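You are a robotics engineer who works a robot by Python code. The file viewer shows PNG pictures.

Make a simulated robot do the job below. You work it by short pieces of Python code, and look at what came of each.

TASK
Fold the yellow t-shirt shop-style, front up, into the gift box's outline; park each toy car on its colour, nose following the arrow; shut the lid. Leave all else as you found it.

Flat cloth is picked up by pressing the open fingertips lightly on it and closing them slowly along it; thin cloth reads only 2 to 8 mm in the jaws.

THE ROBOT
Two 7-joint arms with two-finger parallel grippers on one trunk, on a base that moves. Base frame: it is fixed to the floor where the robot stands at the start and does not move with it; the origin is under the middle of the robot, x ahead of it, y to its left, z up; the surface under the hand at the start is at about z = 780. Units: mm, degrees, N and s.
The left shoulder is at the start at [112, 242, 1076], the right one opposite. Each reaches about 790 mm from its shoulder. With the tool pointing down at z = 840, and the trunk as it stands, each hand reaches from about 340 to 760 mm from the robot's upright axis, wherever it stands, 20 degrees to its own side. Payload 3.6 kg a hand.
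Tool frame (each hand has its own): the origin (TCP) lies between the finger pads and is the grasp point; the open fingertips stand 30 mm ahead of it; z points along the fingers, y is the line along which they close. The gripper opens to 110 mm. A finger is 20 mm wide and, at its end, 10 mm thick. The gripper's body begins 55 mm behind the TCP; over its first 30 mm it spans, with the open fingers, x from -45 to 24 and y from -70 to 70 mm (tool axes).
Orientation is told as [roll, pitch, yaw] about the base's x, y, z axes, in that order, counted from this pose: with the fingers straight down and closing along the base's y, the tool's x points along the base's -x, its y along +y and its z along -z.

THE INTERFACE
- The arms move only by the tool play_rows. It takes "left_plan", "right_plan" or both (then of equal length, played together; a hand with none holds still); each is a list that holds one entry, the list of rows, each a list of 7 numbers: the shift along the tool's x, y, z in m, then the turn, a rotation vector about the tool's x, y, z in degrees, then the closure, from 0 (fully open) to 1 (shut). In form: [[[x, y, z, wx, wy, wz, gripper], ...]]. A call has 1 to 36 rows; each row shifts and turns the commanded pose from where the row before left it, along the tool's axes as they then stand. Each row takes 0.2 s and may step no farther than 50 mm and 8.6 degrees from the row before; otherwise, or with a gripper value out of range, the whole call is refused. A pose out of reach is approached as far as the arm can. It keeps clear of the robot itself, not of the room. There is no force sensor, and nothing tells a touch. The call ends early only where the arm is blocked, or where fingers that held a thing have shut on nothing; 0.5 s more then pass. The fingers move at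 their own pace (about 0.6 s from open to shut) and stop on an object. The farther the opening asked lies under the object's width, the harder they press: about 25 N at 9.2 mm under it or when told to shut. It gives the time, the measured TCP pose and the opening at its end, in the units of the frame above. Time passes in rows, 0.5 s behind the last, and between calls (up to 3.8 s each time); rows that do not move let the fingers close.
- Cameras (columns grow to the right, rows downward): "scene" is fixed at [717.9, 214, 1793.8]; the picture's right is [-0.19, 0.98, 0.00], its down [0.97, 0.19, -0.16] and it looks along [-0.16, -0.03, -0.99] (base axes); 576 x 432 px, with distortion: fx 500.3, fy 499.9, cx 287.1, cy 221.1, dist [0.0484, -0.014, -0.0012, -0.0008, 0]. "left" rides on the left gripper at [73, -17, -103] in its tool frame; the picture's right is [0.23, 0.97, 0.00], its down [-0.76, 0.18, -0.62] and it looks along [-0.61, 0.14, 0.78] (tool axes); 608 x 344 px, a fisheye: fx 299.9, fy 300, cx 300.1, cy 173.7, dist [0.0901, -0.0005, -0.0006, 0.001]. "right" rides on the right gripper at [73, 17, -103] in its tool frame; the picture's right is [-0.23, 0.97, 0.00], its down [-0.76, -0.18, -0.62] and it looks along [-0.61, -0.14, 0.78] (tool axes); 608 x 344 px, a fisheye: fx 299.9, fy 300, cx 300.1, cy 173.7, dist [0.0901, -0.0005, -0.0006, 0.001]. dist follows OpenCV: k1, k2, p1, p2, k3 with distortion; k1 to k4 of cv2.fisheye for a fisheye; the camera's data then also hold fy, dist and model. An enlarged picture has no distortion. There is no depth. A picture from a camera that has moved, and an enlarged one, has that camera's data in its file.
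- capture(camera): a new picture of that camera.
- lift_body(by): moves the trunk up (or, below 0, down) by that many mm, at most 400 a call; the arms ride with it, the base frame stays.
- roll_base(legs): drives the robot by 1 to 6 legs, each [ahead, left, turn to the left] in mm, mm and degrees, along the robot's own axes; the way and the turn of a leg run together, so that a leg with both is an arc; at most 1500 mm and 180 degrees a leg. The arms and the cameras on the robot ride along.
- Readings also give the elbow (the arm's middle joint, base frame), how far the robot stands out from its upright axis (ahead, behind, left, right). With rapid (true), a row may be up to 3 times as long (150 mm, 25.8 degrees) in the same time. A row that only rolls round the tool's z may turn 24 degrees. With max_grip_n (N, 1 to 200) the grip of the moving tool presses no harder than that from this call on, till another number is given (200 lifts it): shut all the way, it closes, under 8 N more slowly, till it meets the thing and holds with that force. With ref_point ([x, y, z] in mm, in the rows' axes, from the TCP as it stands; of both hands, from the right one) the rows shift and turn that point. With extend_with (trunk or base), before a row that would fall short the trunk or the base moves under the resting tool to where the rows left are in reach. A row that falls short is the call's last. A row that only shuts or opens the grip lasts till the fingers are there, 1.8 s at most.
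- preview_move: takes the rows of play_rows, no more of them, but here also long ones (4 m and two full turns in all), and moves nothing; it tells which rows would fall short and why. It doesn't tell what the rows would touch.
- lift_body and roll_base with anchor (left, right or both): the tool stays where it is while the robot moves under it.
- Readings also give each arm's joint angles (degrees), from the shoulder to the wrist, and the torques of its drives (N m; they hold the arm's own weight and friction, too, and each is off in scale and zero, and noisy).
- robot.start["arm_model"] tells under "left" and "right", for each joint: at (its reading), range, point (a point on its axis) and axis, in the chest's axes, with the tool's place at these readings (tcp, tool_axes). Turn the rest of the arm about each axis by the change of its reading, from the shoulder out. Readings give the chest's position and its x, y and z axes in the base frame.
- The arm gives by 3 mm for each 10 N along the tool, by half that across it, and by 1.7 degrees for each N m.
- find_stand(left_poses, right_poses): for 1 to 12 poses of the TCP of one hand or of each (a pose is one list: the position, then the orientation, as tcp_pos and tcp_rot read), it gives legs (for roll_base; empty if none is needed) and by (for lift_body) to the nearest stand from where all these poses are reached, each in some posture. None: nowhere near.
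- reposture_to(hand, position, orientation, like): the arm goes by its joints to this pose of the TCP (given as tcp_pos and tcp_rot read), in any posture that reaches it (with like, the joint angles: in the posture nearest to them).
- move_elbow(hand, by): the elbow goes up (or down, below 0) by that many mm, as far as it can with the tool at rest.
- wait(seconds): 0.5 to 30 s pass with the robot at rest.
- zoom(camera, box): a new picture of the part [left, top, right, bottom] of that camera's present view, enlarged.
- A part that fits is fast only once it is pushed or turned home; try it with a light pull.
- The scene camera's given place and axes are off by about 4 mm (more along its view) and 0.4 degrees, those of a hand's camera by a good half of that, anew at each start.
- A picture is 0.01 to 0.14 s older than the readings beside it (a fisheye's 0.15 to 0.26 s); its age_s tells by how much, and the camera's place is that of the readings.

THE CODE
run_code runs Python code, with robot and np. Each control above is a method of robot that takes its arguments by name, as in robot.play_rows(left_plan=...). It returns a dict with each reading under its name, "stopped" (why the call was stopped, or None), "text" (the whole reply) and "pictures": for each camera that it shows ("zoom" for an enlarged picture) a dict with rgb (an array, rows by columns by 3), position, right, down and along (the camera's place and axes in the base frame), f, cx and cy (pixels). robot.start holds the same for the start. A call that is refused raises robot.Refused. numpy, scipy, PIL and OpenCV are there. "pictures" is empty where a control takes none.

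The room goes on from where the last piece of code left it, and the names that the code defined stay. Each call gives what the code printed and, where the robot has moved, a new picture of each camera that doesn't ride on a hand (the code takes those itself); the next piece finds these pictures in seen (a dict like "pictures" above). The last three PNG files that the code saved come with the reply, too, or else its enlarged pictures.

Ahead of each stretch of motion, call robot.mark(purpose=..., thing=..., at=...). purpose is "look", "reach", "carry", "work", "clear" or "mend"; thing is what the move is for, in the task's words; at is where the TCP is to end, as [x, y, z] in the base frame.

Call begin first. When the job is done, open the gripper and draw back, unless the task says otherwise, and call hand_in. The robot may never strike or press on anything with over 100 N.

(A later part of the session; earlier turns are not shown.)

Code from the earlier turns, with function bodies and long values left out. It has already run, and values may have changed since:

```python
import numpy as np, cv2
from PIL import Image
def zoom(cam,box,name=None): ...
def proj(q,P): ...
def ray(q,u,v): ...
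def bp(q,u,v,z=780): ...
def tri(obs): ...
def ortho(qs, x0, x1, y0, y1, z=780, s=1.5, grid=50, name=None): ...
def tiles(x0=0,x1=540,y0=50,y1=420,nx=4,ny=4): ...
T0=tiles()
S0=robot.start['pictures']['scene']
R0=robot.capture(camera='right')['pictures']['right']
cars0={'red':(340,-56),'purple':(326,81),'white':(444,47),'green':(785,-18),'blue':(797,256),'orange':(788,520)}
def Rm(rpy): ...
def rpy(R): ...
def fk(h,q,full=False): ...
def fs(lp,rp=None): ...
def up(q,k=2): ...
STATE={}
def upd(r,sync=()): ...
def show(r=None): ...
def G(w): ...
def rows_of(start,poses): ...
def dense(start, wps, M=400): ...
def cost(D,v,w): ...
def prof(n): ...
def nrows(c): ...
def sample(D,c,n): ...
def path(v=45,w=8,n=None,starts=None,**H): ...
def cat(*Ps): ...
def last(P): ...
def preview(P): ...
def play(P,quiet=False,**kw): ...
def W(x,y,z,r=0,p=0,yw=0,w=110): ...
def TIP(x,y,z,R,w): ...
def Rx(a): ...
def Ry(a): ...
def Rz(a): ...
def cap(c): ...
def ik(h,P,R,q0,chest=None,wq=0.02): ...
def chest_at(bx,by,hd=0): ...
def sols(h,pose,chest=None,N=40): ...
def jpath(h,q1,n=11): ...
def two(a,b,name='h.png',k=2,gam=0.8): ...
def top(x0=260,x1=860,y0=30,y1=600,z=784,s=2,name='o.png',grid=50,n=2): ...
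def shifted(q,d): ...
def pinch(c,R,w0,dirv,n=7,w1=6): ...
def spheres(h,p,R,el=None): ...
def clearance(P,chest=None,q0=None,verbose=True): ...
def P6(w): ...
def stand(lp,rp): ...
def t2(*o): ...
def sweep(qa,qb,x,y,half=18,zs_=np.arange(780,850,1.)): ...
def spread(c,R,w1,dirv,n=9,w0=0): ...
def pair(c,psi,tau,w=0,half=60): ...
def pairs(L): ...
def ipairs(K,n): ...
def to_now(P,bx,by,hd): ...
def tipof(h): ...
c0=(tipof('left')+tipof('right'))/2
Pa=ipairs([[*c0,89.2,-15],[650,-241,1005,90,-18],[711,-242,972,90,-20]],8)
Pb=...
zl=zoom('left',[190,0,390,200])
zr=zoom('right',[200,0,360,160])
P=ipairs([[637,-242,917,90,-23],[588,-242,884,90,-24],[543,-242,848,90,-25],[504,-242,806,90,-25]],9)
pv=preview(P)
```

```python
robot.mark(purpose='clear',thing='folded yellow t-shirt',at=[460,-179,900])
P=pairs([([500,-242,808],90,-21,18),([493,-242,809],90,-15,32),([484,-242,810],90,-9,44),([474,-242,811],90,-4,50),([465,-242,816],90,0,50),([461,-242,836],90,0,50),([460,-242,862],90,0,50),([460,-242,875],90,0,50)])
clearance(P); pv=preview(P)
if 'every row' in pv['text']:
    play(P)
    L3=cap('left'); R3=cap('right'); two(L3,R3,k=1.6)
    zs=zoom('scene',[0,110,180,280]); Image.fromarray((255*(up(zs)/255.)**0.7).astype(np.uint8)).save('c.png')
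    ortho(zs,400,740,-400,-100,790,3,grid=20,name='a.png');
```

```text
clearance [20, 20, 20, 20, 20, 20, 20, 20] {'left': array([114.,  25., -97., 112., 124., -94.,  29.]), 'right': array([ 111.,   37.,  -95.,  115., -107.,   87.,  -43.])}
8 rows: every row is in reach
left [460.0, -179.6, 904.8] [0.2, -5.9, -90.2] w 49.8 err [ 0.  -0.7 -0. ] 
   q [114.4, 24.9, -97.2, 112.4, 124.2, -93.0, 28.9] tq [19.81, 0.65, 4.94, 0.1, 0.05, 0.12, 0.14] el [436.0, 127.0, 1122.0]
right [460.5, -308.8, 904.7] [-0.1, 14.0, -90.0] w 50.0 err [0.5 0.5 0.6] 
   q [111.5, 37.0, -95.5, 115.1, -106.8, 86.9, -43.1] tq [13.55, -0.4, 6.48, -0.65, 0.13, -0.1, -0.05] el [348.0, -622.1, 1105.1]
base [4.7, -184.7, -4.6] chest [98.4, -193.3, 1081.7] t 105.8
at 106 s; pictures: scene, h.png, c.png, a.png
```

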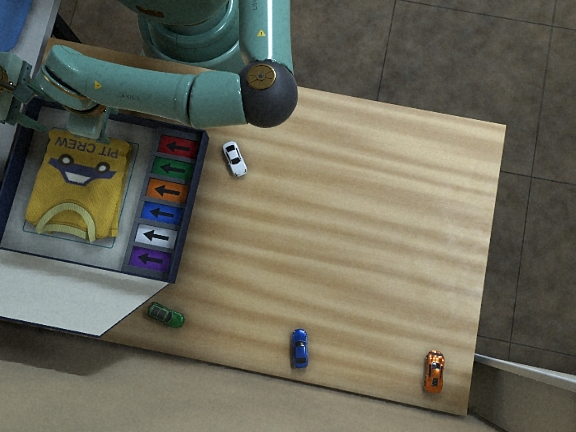

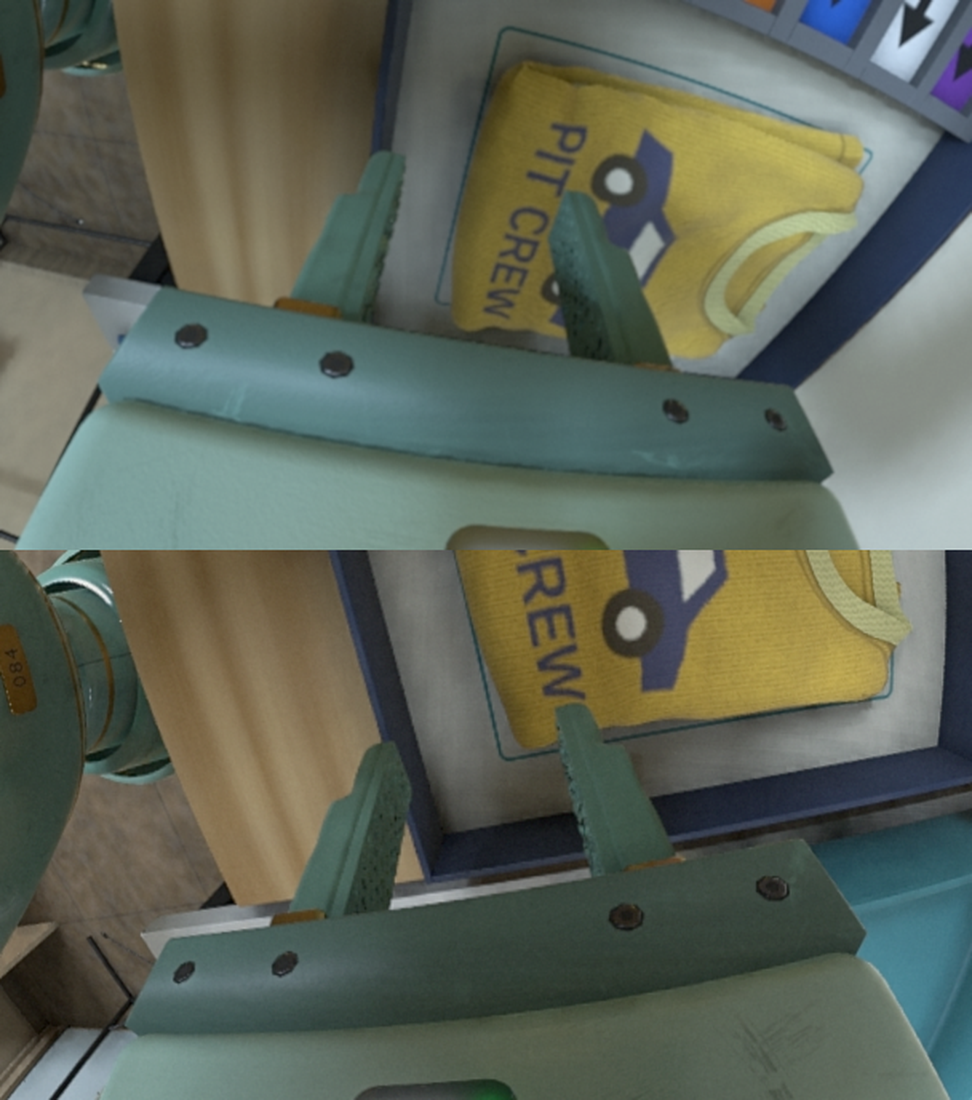

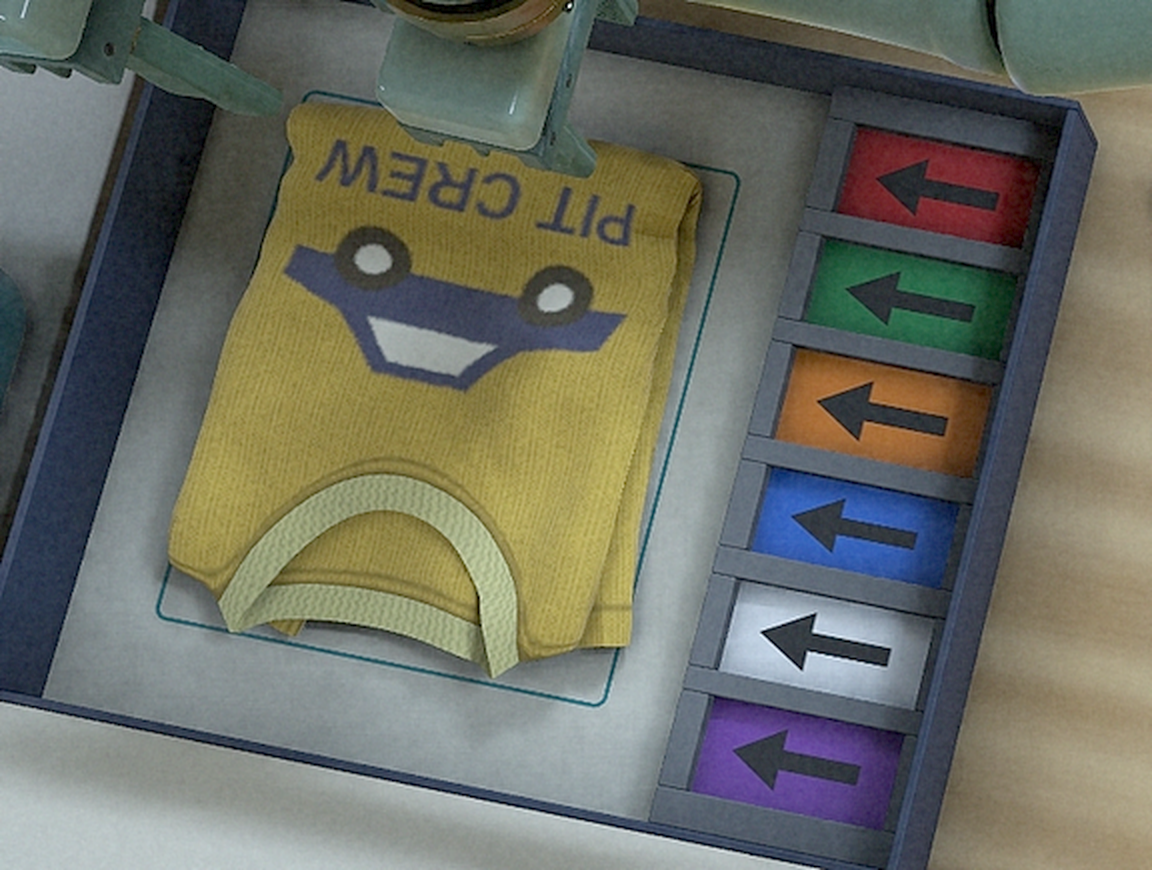

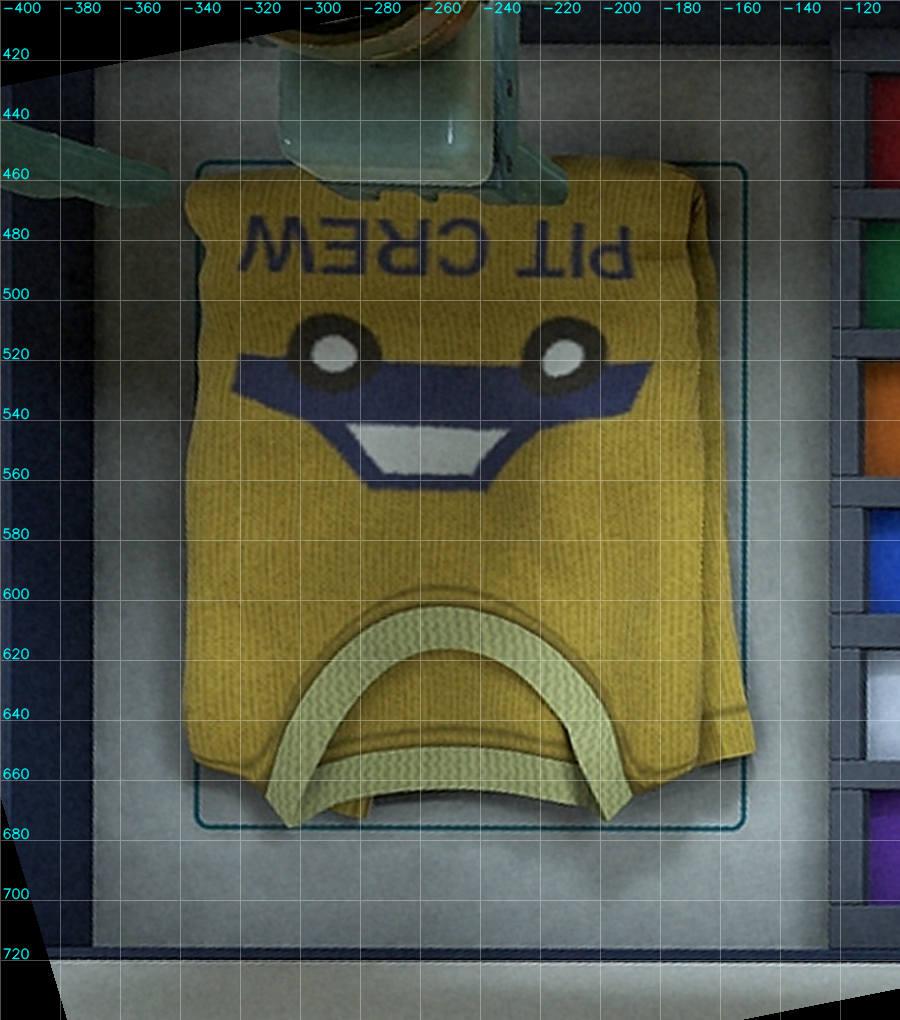

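```python
print('wheel L',tri([(L3,620/1.6,181/1.6),(zs,555/2,298/2)]))
print('wheel R',tri([(R3,631/1.6,(623-550)/1.6),(zs,373/2,258/2)]))
print('collar tip R',tri([(R3,912/1.6,(637-550)/1.6),(zs,233/2,631/2)]))
print('P of PIT',tri([(L3,552/1.6,125/1.6),(zs,630/2,205/2)]))
zl=zoom('left',[420,0,608,110]); Image.fromarray((255*(up(zl)/255.)**0.7).astype(np.uint8)).save('a.png')
zs1=zoom('scene',[110,195,200,290]); Image.fromarray((255*(up(zs1)/255.)**0.6).astype(np.uint8)).save('b.png')
```

```text
wheel L (array([ 525.80263642, -198.03585031,  820.54909217]), [array([-0.7,  1.3]), array([1.4, 0.6])])
wheel R (array([ 524.86725673, -273.88945874,  821.4708729 ]), [array([-1.9, -1.3]), array([-1.7,  0.9])])
collar tip R (array([ 676.79960547, -296.06476218,  806.75435277]), [array([-1.4, -2.4]), array([-3.1,  0.2])])
P of PIT (array([ 485.43429292, -175.62180733,  829.09658503]), [array([-0.4,  1. ]), array([0.9, 0.3])])
at 106 s; pictures: a.png, b.png
```

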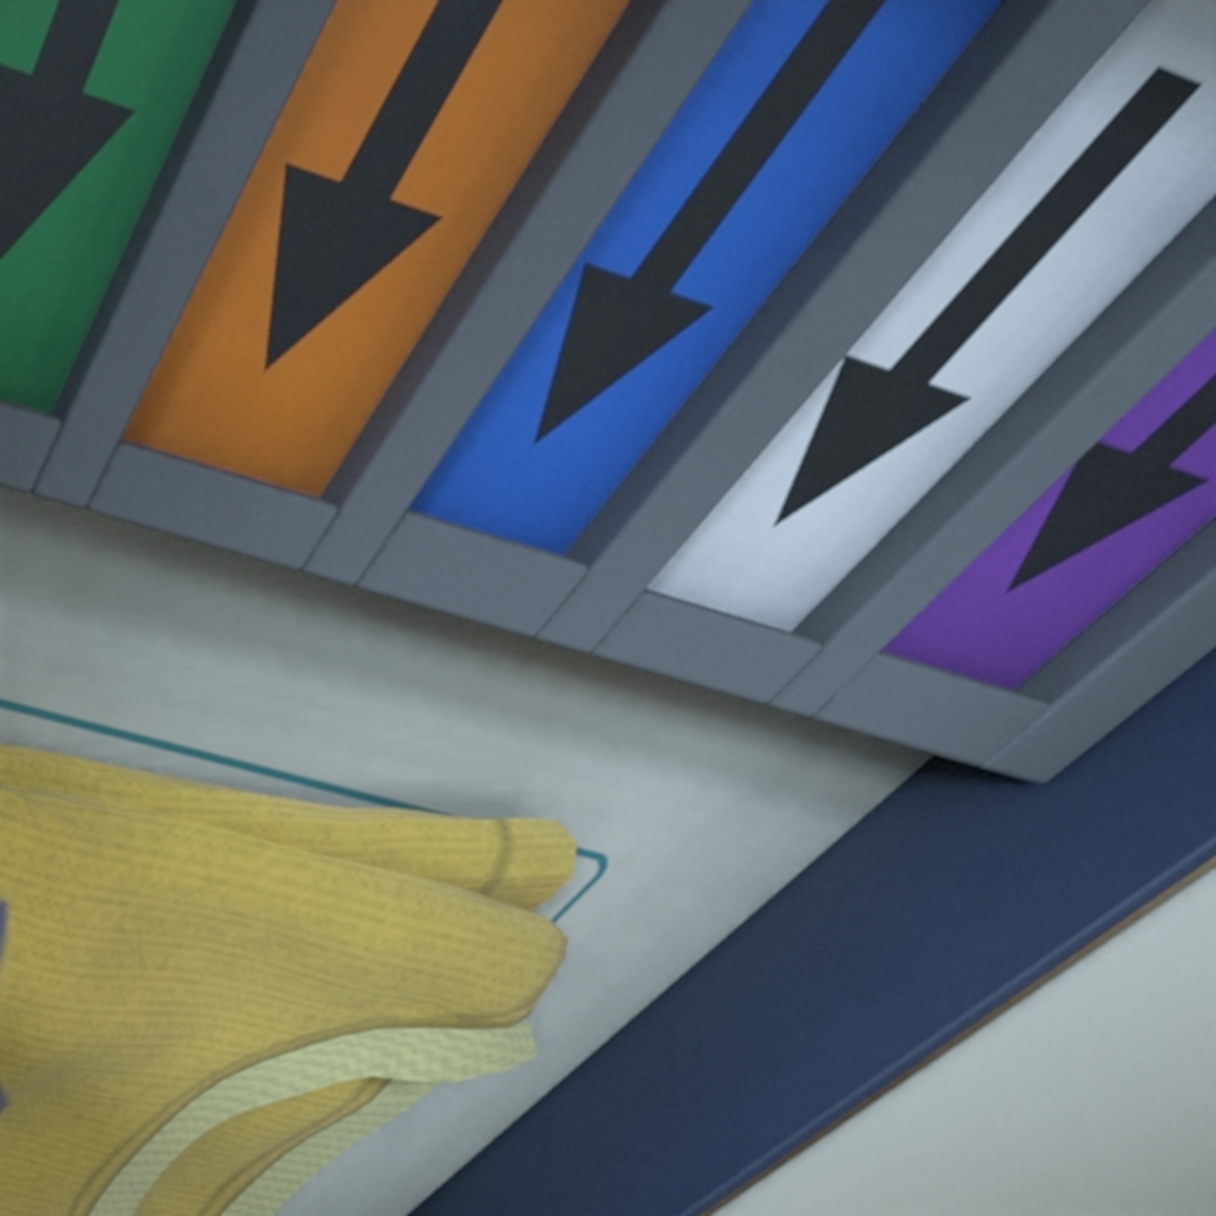

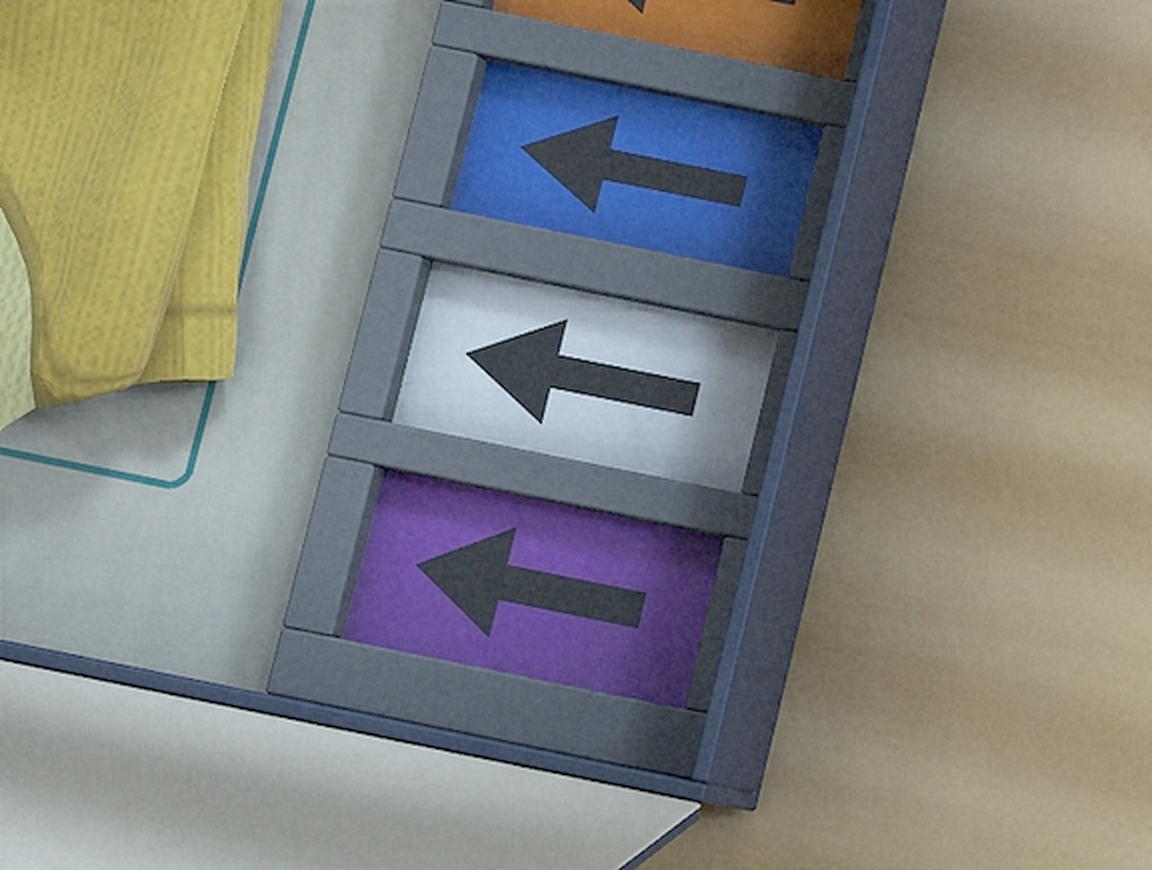

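```python
def zmatch(qa,A,qb,B):
    best=None
    for z in np.arange(775,830,0.25):
        a=np.array([bp(qa,u/2,v/2,z) for u,v in A]); b=np.array([bp(qb,u/2,v/2,z) for u,v in B])
        d=(a-a.mean(0))-(b-b.mean(0)); e=np.sqrt((d[:,0]**2).mean())
        if best is None or e<best[0]: best=(e,z,a,b)
    print('rms',round(best[0],2),'z',best[1]); print(np.round(np.c_[best[2][:,:2],best[3][:,:2],(best[3]-best[2])[:,:2]],1))
zmatch(zs1,[(521,146),(466,353),(416,564),(617,116),(595,213),(567,320),(542,423),(516,527),(489,637)],zl,[(535,444),(773,527),(1007,592),(584,264),(712,307),(846,356),(970,398),(1098,443),(1210,480)])
zmatch(zs1,[(477,54),(445,205),(421,255),(387,420),(375,464),(333,635)],zl,[(411,511),(588,567),(646,590),(821,646),(878,653),(1050,705)])
ortho([S0]+T0,400,730,-150,0,797,4,grid=10,name='a.png'); 
ortho([R0],400,600,-150,0,797,4,grid=10,name='b.png');
```

```text
rms 0.58 z 801.25
[[ 5.892e+02 -9.410e+01  5.930e+02 -9.510e+01  3.800e+00 -1.000e+00]
 [ 6.362e+02 -9.490e+01  6.394e+02 -9.570e+01  3.100e+00 -8.000e-01]
 [ 6.832e+02 -9.440e+01  6.862e+02 -9.440e+01  3.000e+00  0.000e+00]
 [ 5.786e+02 -7.500e+01  5.819e+02 -7.620e+01  3.300e+00 -1.200e+00]
 [ 6.006e+02 -7.460e+01  6.037e+02 -7.590e+01  3.100e+00 -1.300e+00]
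 [ 6.249e+02 -7.500e+01  6.280e+02 -7.600e+01  3.100e+00 -1.000e+00]
 [ 6.480e+02 -7.500e+01  6.510e+02 -7.580e+01  3.000e+00 -8.000e-01]
 [ 6.712e+02 -7.510e+01  6.760e+02 -7.570e+01  4.800e+00 -6.000e-01]
 [ 6.955e+02 -7.510e+01  6.984e+02 -7.540e+01  2.900e+00 -3.000e-01]]
rms 0.23 z 805.75
[[ 5.717e+02 -1.071e+02  5.783e+02 -1.067e+02  6.500e+00  4.000e-01]
 [ 6.058e+02 -1.059e+02  6.119e+02 -1.069e+02  6.100e+00 -1.000e+00]
 [ 6.176e+02 -1.083e+02  6.239e+02 -1.075e+02  6.400e+00  9.000e-01]
 [ 6.542e+02 -1.068e+02  6.601e+02 -1.077e+02  5.900e+00 -1.000e+00]
 [ 6.640e+02 -1.070e+02  6.705e+02 -1.064e+02  6.500e+00  6.000e-01]
 [ 7.017e+02 -1.068e+02  7.081e+02 -1.063e+02  6.400e+00  5.000e-01]]
at 106 s; pictures: a.png, b.png
```

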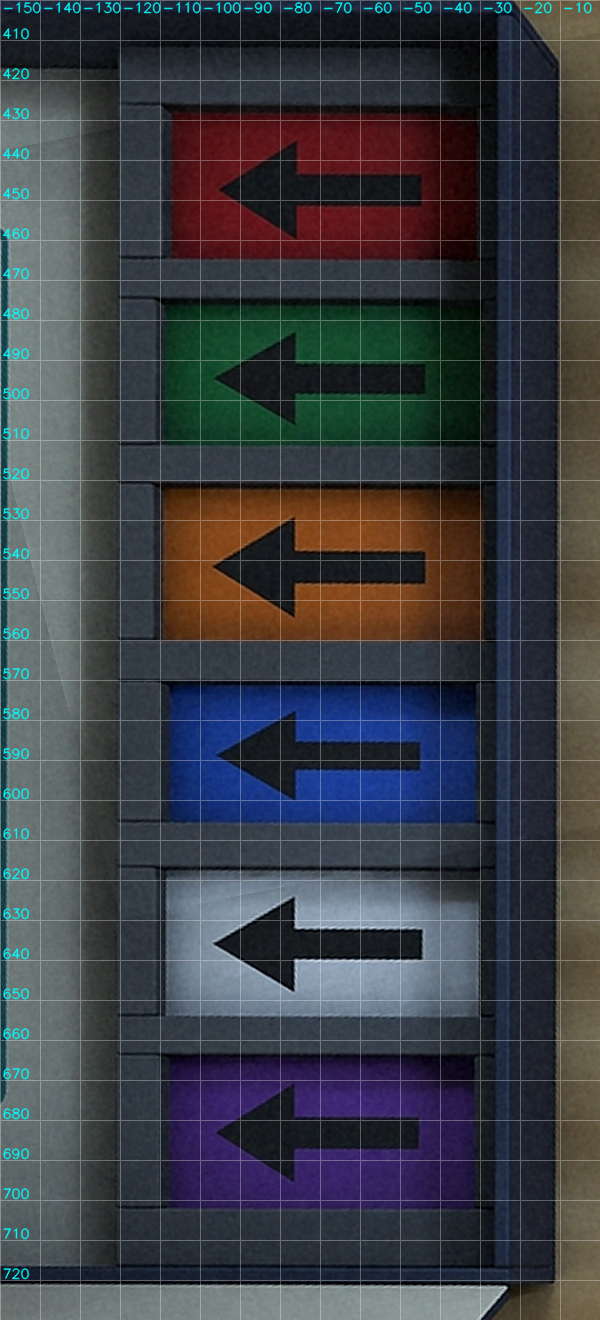

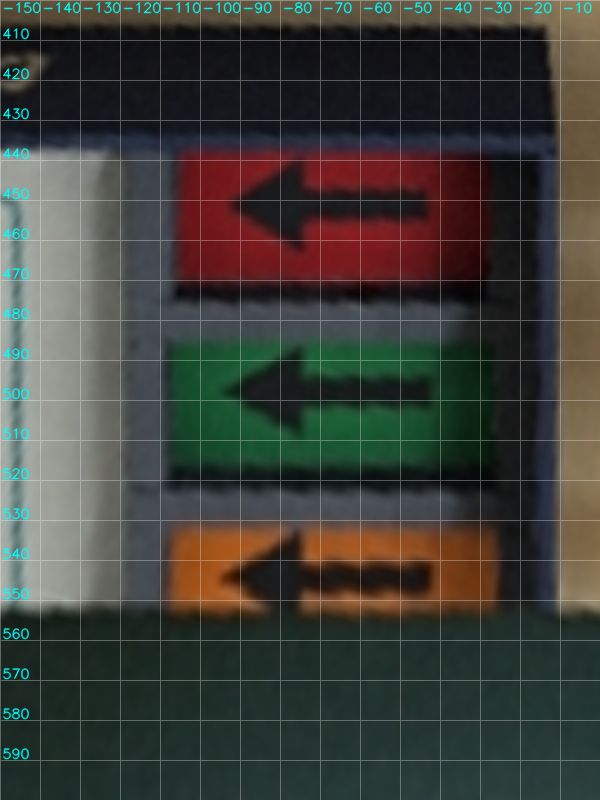

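```python
def intool(q,h,u,v,axis,val,pose=None):
    p,R=pose if pose is not None else (np.array(STATE[h+'_tcp_pos']),Rm(STATE[h+'_tcp_rot']))
    o=R.T@(q['position']-p); w=R.T@ray(q,u,v); return np.round(o+w*(val-o[axis])/w[axis],1)
for u,v in((163,289),(790,387),(100,385),(833,472)): print('rail',intool(L3,'left',u/1.6,v/1.6,0,24))
zf=zoom('left',[310,100,440,250]); Image.fromarray(up(zf)).save('a.png')
# lid: side edge is the plane of the box's left wall
zz=zoom('scene',[80,265,190,345]); Image.fromarray((255*(up(zz)/255.)**0.6).astype(np.uint8)).save('b.png')
ims=[]; ZC={}
for n,(x,y) in cars0.items():
    u,v=proj(S0,[x,y,780]); c=bp(S0,u,v,789)
    im=ortho([S0]+T0,round(c[0])-50,round(c[0])+50,round(c[1])-50,round(c[1])+50,789,5,grid=10,name='t.tmp.png'); im=np.array(Image.open('t.tmp.png'))
    ims.append((255*(im/255.)**0.7).astype(np.uint8))
import os; os.remove('t.tmp.png')
Image.fromarray(np.vstack([np.hstack(ims[:3]),np.hstack(ims[3:])])).save('cars.png')
```

```text
rail [ 24.  -51.3 -58.8]
rail [ 24.   49.1 -58.2]
rail [ 24.  -51.1 -76. ]
rail [ 24.   49.1 -75.4]
at 106 s; pictures: a.png, b.png, cars.png
```

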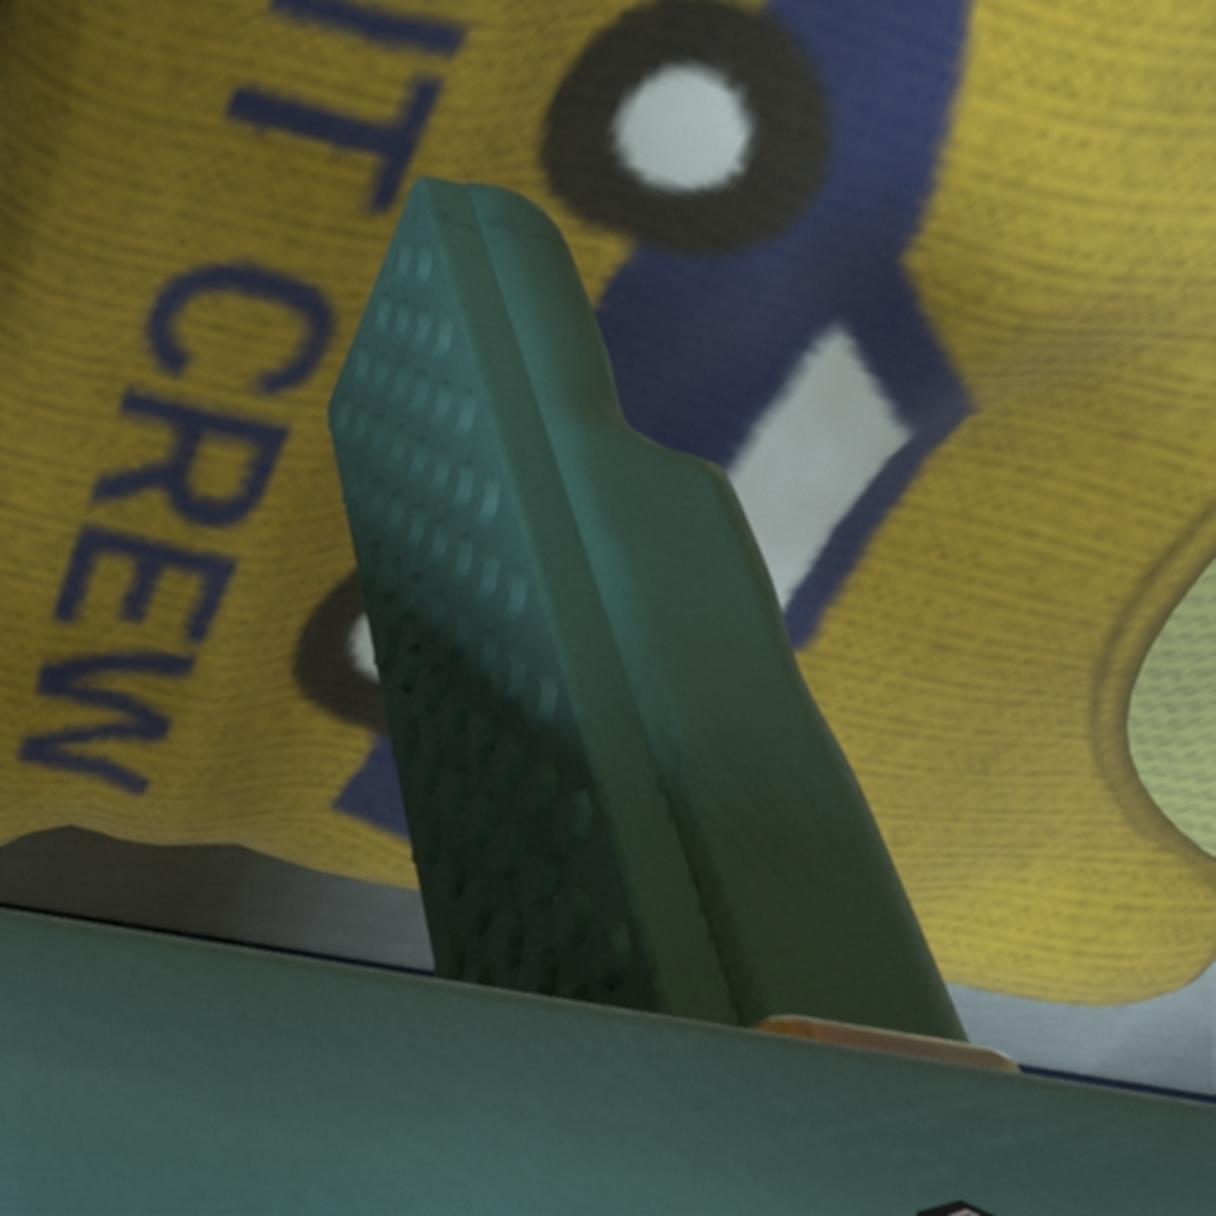

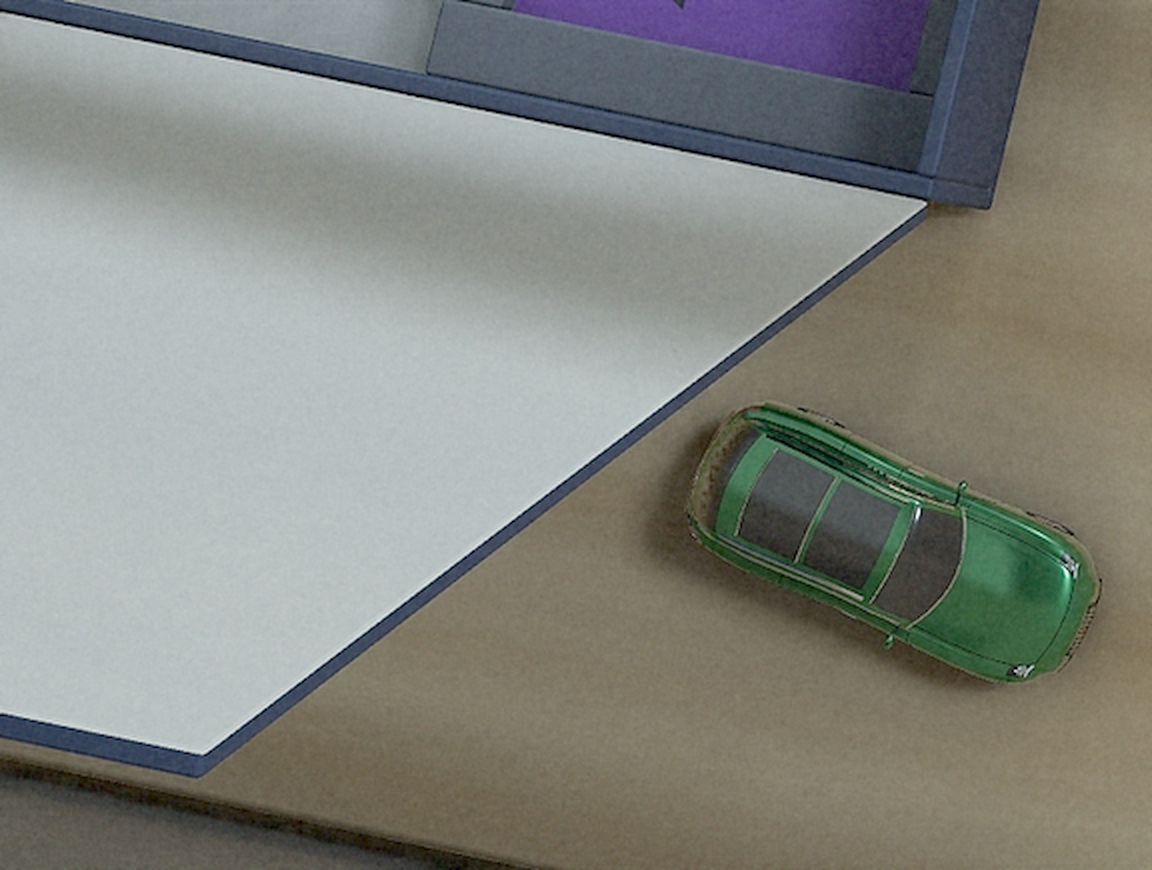

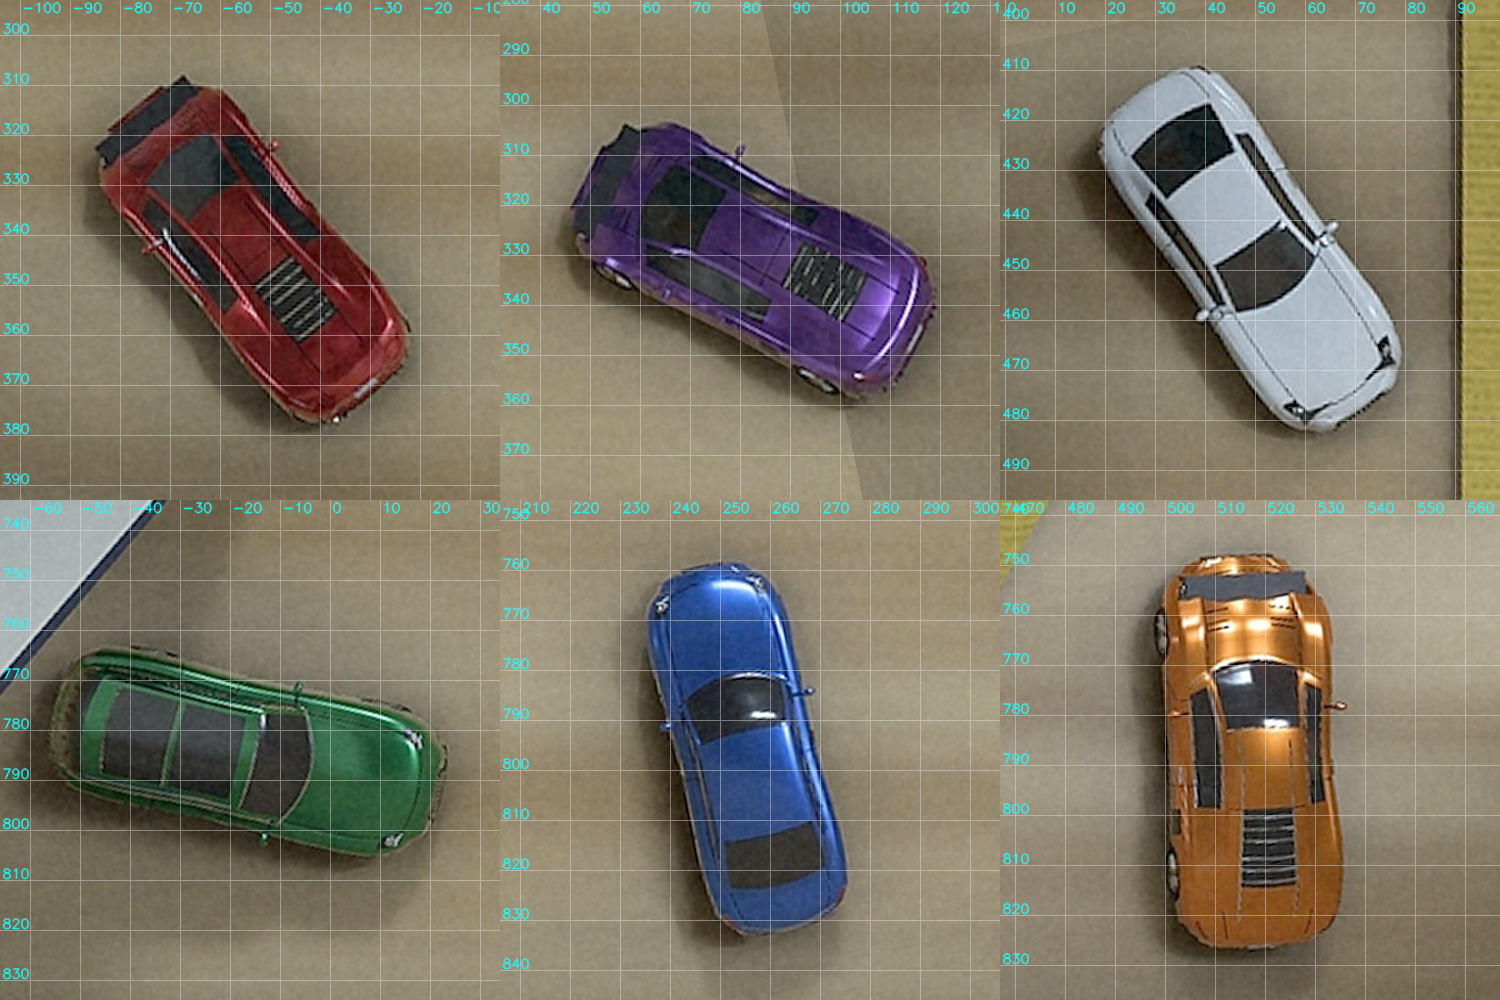

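```python
CAR={'red':(343.5,-53,-141),'purple':(330,82.5,-114.5),'white':(445.5,48,32),'green':(784.7,-16.5,78.5),'blue':(795,255.3,-167),'orange':(787.3,516.3,-177.5)}
SLOT={'red':447.6,'green':494.6,'orange':541.7,'blue':588.8,'white':635.9,'purple':682.9}; SY=-67.5
def RC(head,lean=0,flip=0,roll=0):
    # lean>0: wrist toward the nose; roll about the car's long axis
    return Rz(head)@Rx(roll)@Ry(lean)@Rm([0,0,180*flip])
for u,v in((425,178),(625,420),(720,468),(555,235),(850,765)): print(intool(zf,'left',u/2,v/2,0,10))
Rr=RC(-141); Rp=RC(-114.5,-18)
P=path(left=[TIP(420,-40,885,RC(-100,-10),54),TIP(345,85,860,Rp,54),TIP(335,84,822,Rp,54)],right=[TIP(420,-240,880,RC(-105),54),TIP(355,-70,860,Rr,54),TIP(348,-50,822,Rr,54)])
P2=path(starts=last(P),left=[TIP(335,84,788,Rp,54)],right=[TIP(348,-50,786,Rr,54)])
P3=path(starts=last(P2),left=[TIP(335,84,788,Rp,54)],right=[TIP(352,-52,860,Rr,54),TIP(450,-65,860,RC(-90),54),TIP(453,-65,807,RC(-90),54)])
Rq=Ry(-6.5)@RC(-90,-18)
P4=path(starts=last(P3),left=[TIP(335,84,830,Rp,54),TIP(400,70,870,Rp,54),TIP(680,-67,860,Rq,54),TIP(689,-67,810,Rq,54)],right=[TIP(453,-70,880,RC(-90),54),TIP(400,-300,930,RC(-90),54),TIP(330,-520,950,RC(-90),54)])
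Pall=cat(P,P2,P3,P4); clearance(Pall); pv=preview(Pall); pv=preview(cat(P,P2,P3))
```

```text
[10.  24.5 24.9]
[10.  32.5  0.2]
[10.  37.3 -2.8]
[10.  32.5 20.8]
[ 10.   37.5 -26.6]
clearance [23, 29, 36, 48, 58, 67, 74, 72, 56, 51, 51, 51, 63, 70, 74, 75, 77, 80, 80, 77, 74, 69, 70, 70, 76, 100, 127, 158, 195, 234, 273, 314, 356, 402, 439, 456] {'left': array([100.,  32., -93.,  66., 122., -79., -32.]), 'right': array([ 137.,   79., -102.,  139., -113.,  122.,  -75.])}
36 rows: every row is in reach
22 rows: every row is in reach
at 106 s; pictures: scene
```

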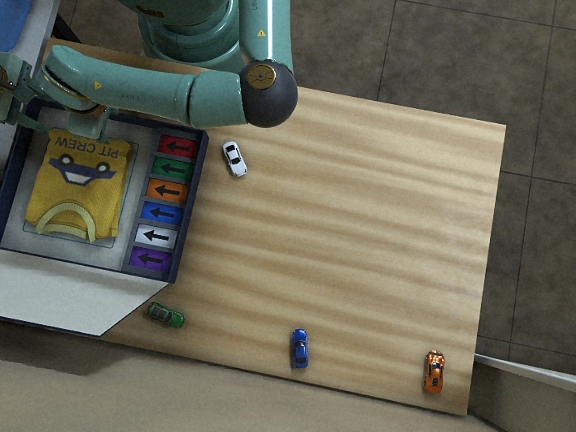

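```python
robot.mark(purpose='reach',thing='red and purple toy cars',at=[348,-50,852])
play(P)
def carview(h,c,head,z=789,half=55,s=6,box=None,q=None):
    # top view turned so that the nose points up; grid in the car's frame about c
    q=q or [cap(h),zoom(h,box or [170,0,440,230])]
    n=int(2*half*s); A,B=np.meshgrid((np.arange(n)-n/2)/s,(np.arange(n)-n/2)/s)
    f=np.array([np.cos(np.radians(head)),np.sin(np.radians(head))]); rgt=np.array([f[1],-f[0]])
    P=np.stack([c[0]-B*f[0]+A*rgt[0],c[1]-B*f[1]+A*rgt[1],z+0*A],-1); out=np.zeros((n,n,3),np.uint8)
    for k in q:
        uv=proj(k,P).astype(np.float32); H,Wd=k['rgb'].shape[:2]
        im=cv2.remap(np.ascontiguousarray(k['rgb']),uv[...,0],uv[...,1],cv2.INTER_CUBIC); ok=(uv[...,0]>1)&(uv[...,0]<Wd-2)&(uv[...,1]>1)&(uv[...,1]<H-2); out[ok]=im[ok]
    out=(255*(out/255.)**0.65).astype(np.uint8); ov=out.copy()
    for g in range(-50,51,10):
        k=int(n/2+g*s); col=(0,255,255) if g==0 else (255,255,255)
        cv2.line(ov,(k,0),(k,n),col,1); cv2.line(ov,(0,k),(n,k),col,1)
    out=cv2.addWeighted(ov,0.4,out,0.6,0)
    for g in range(-50,51,10):
        k=int(n/2+g*s); cv2.putText(out,str(g),(k+2,12),0,0.45,(0,255,255),1,cv2.LINE_AA); cv2.putText(out,str(-g),(2,k-2),0,0.45,(0,255,255),1,cv2.LINE_AA)
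    return out,q
a,qa=carview('right',(348,-50),-141); b,qb=carview('left',(335,84),-114.5)
Image.fromarray(np.hstack([a,b])).save('a.png'); Image.fromarray((255*(np.hstack([qa[1]['rgb'],qb[1]['rgb']])/255.)**0.7).astype(np.uint8)).save('b.png')
```

```text
left [337.8, 92.0, 850.6] [-0.1, -17.9, -114.4] w 52.9 err [-1.  -0.4  0.1] 
   q [99.3, 93.7, -96.2, 142.2, 123.0, -88.4, -38.0] tq [7.4, 1.59, 3.74, 1.62, 0.33, 0.17, 0.14] el [170.1, 357.9, 1073.9]
right [347.8, -49.8, 852.0] [0.1, 0.0, -141.1] w 52.9 err [-0.2  0.2  0. ] 
   q [106.4, -18.5, -97.4, 91.4, -119.1, 98.7, 35.9] tq [11.22, 0.85, 6.83, 0.13, 0.0, -0.04, -0.02] el [393.0, -333.2, 1082.0]
base [4.7, -184.7, -4.6] chest [97.9, -193.2, 1082.7] t 108.3
at 108 s; pictures: scene, a.png, b.png
```

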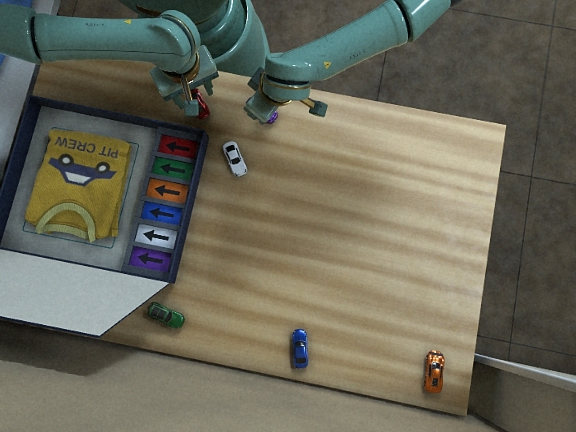

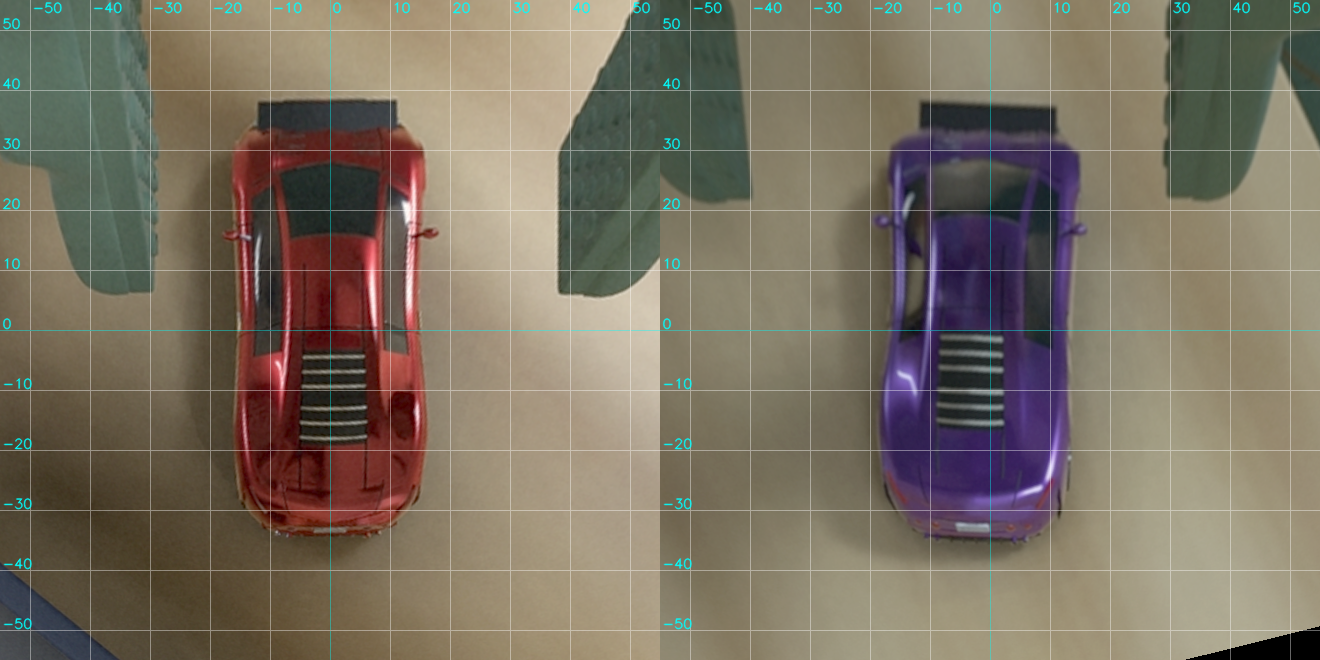

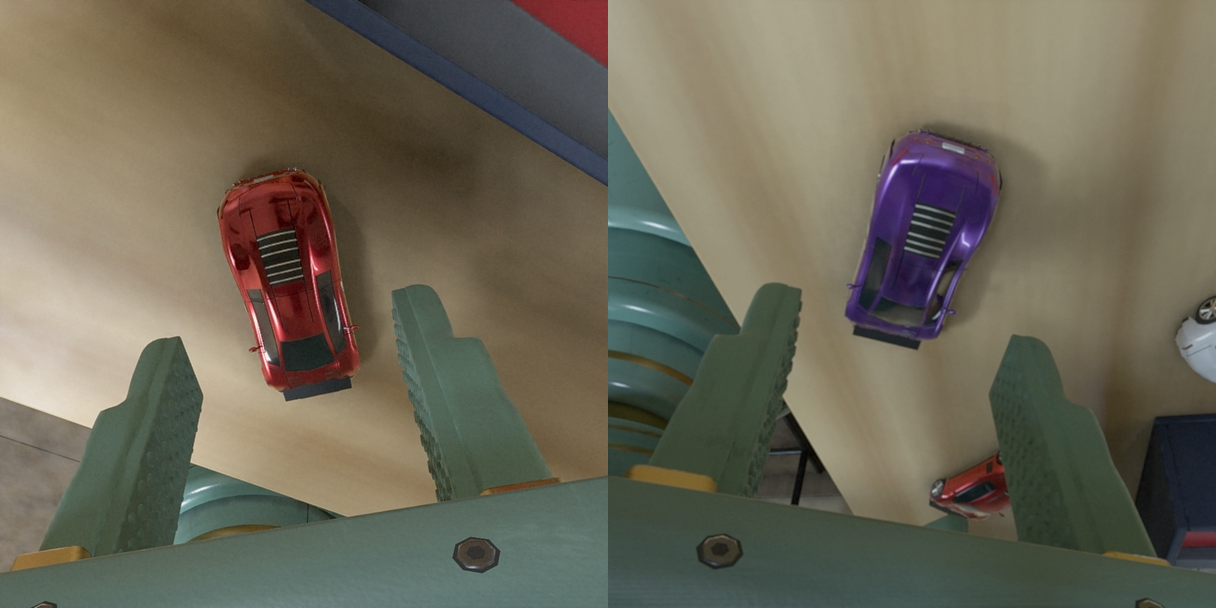

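```python
z1=zoom('left',[300,185,370,235]); z2=zoom('left',[265,25,345,135]); z3=zoom('right',[255,40,340,150])
u,v=proj(S0,[787,516,789]); z4=zoom('scene',[int(u-32),int(v-24),int(u+32),int(v+24)])
g=lambda q:(255*(q['rgb']/255.)**0.6).astype(np.uint8)
Image.fromarray(np.vstack([np.hstack([g(z1),g(z2)]),np.hstack([g(z3),cv2.resize(g(z4)[:,70:505],(608,608))])])).save('a.png')
```

```text
at 108 s; pictures: a.png
```

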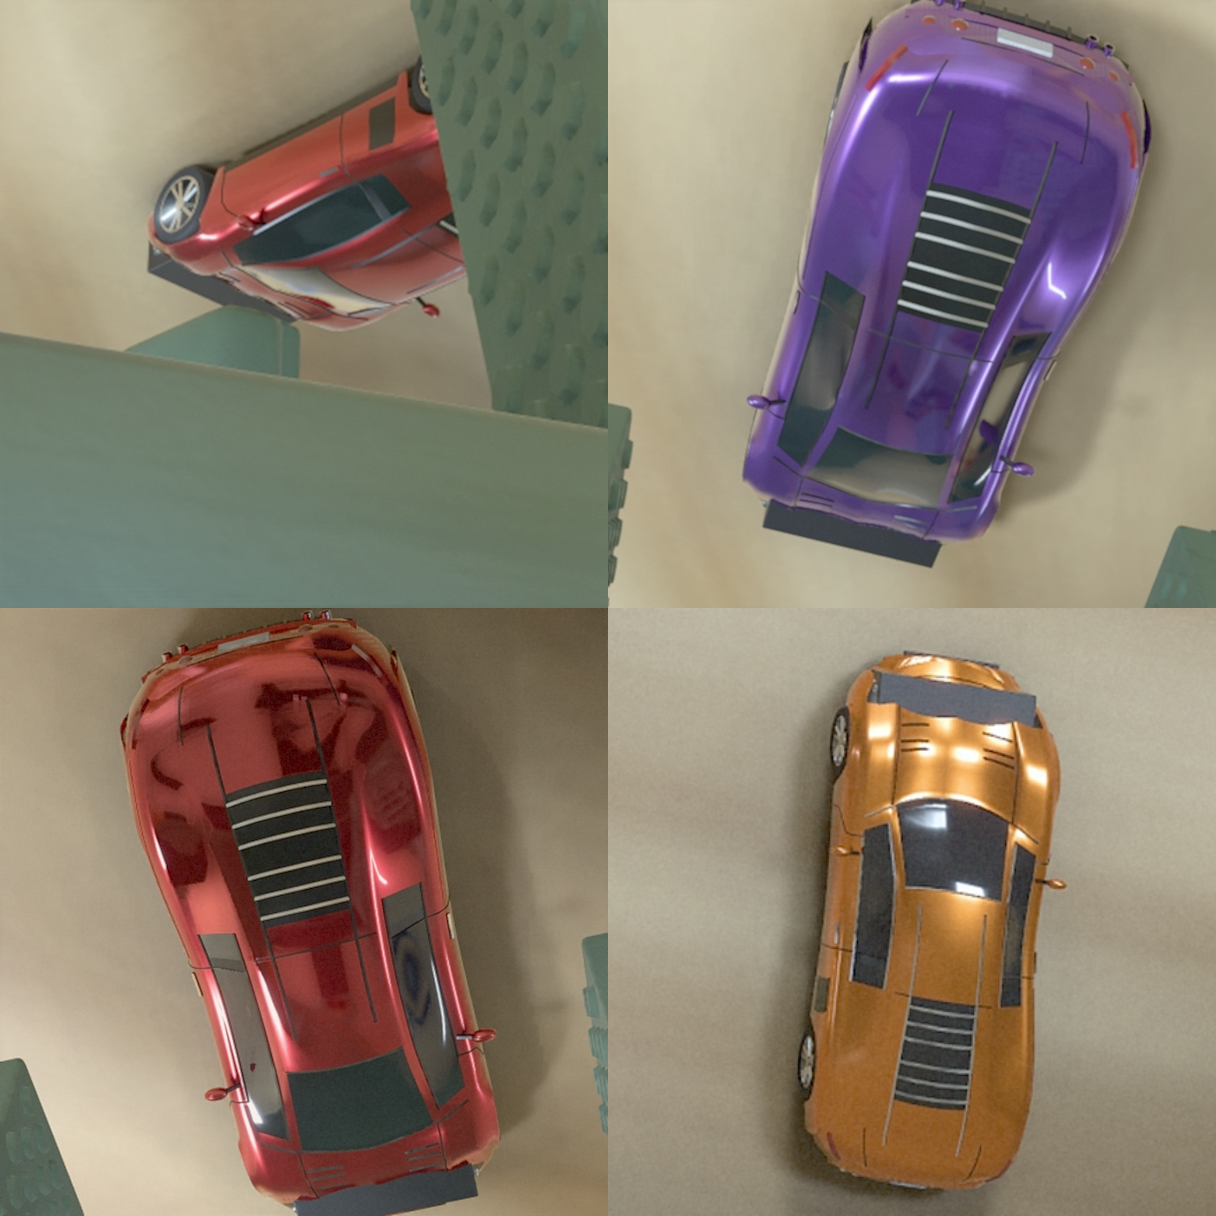

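```python
robot.mark(purpose='reach',thing='red and purple toy cars',at=[347,-51,816])
Rr=RC(-141); Rp=RC(-116,-18)
P=path(v=14,left=[TIP(336.8,83.2,805,Rp,46),TIP(336.8,83.2,788,Rp,42)],right=[TIP(346.8,-51,805,Rr,46),TIP(346.8,-51,786.5,Rr,42)])
P=cat(P,{h:[(P[h][-1][0],P[h][-1][1],1.0)] for h in P})
play(P,max_grip_n=10)
a,qa=carview('right',(346.8,-51),-141); b,qb=carview('left',(336.8,83.2),-116)
Image.fromarray(np.hstack([a,b])).save('a.png'); Image.fromarray((255*(np.hstack([qa[1]['rgb'],qb[1]['rgb']])/255.)**0.7).astype(np.uint8)).save('b.png')
```

```text
left [340.5, 91.4, 816.6] [-0.2, -18.0, -116.0] w 33.8 err [-0.4 -0.1  0.1] 
   q [94.7, 91.1, -99.7, 139.6, 115.3, -82.1, -42.6] tq [6.67, 4.01, 3.28, 2.26, 0.34, 0.16, 0.1] el [183.0, 356.0, 1069.0]
right [346.8, -51.1, 817.0] [0.1, -0.1, -141.0] w 33.8 err [ 0.  -0.1  0.5] 
   q [102.5, -18.8, -101.2, 90.5, -121.2, 95.5, 37.3] tq [11.62, 0.11, 6.67, 0.32, 0.02, 0.02, -0.01] el [392.0, -331.7, 1060.0]
base [4.7, -184.7, -4.6] chest [97.8, -193.2, 1082.7] t 110.1
at 110 s; pictures: scene, a.png, b.png
```

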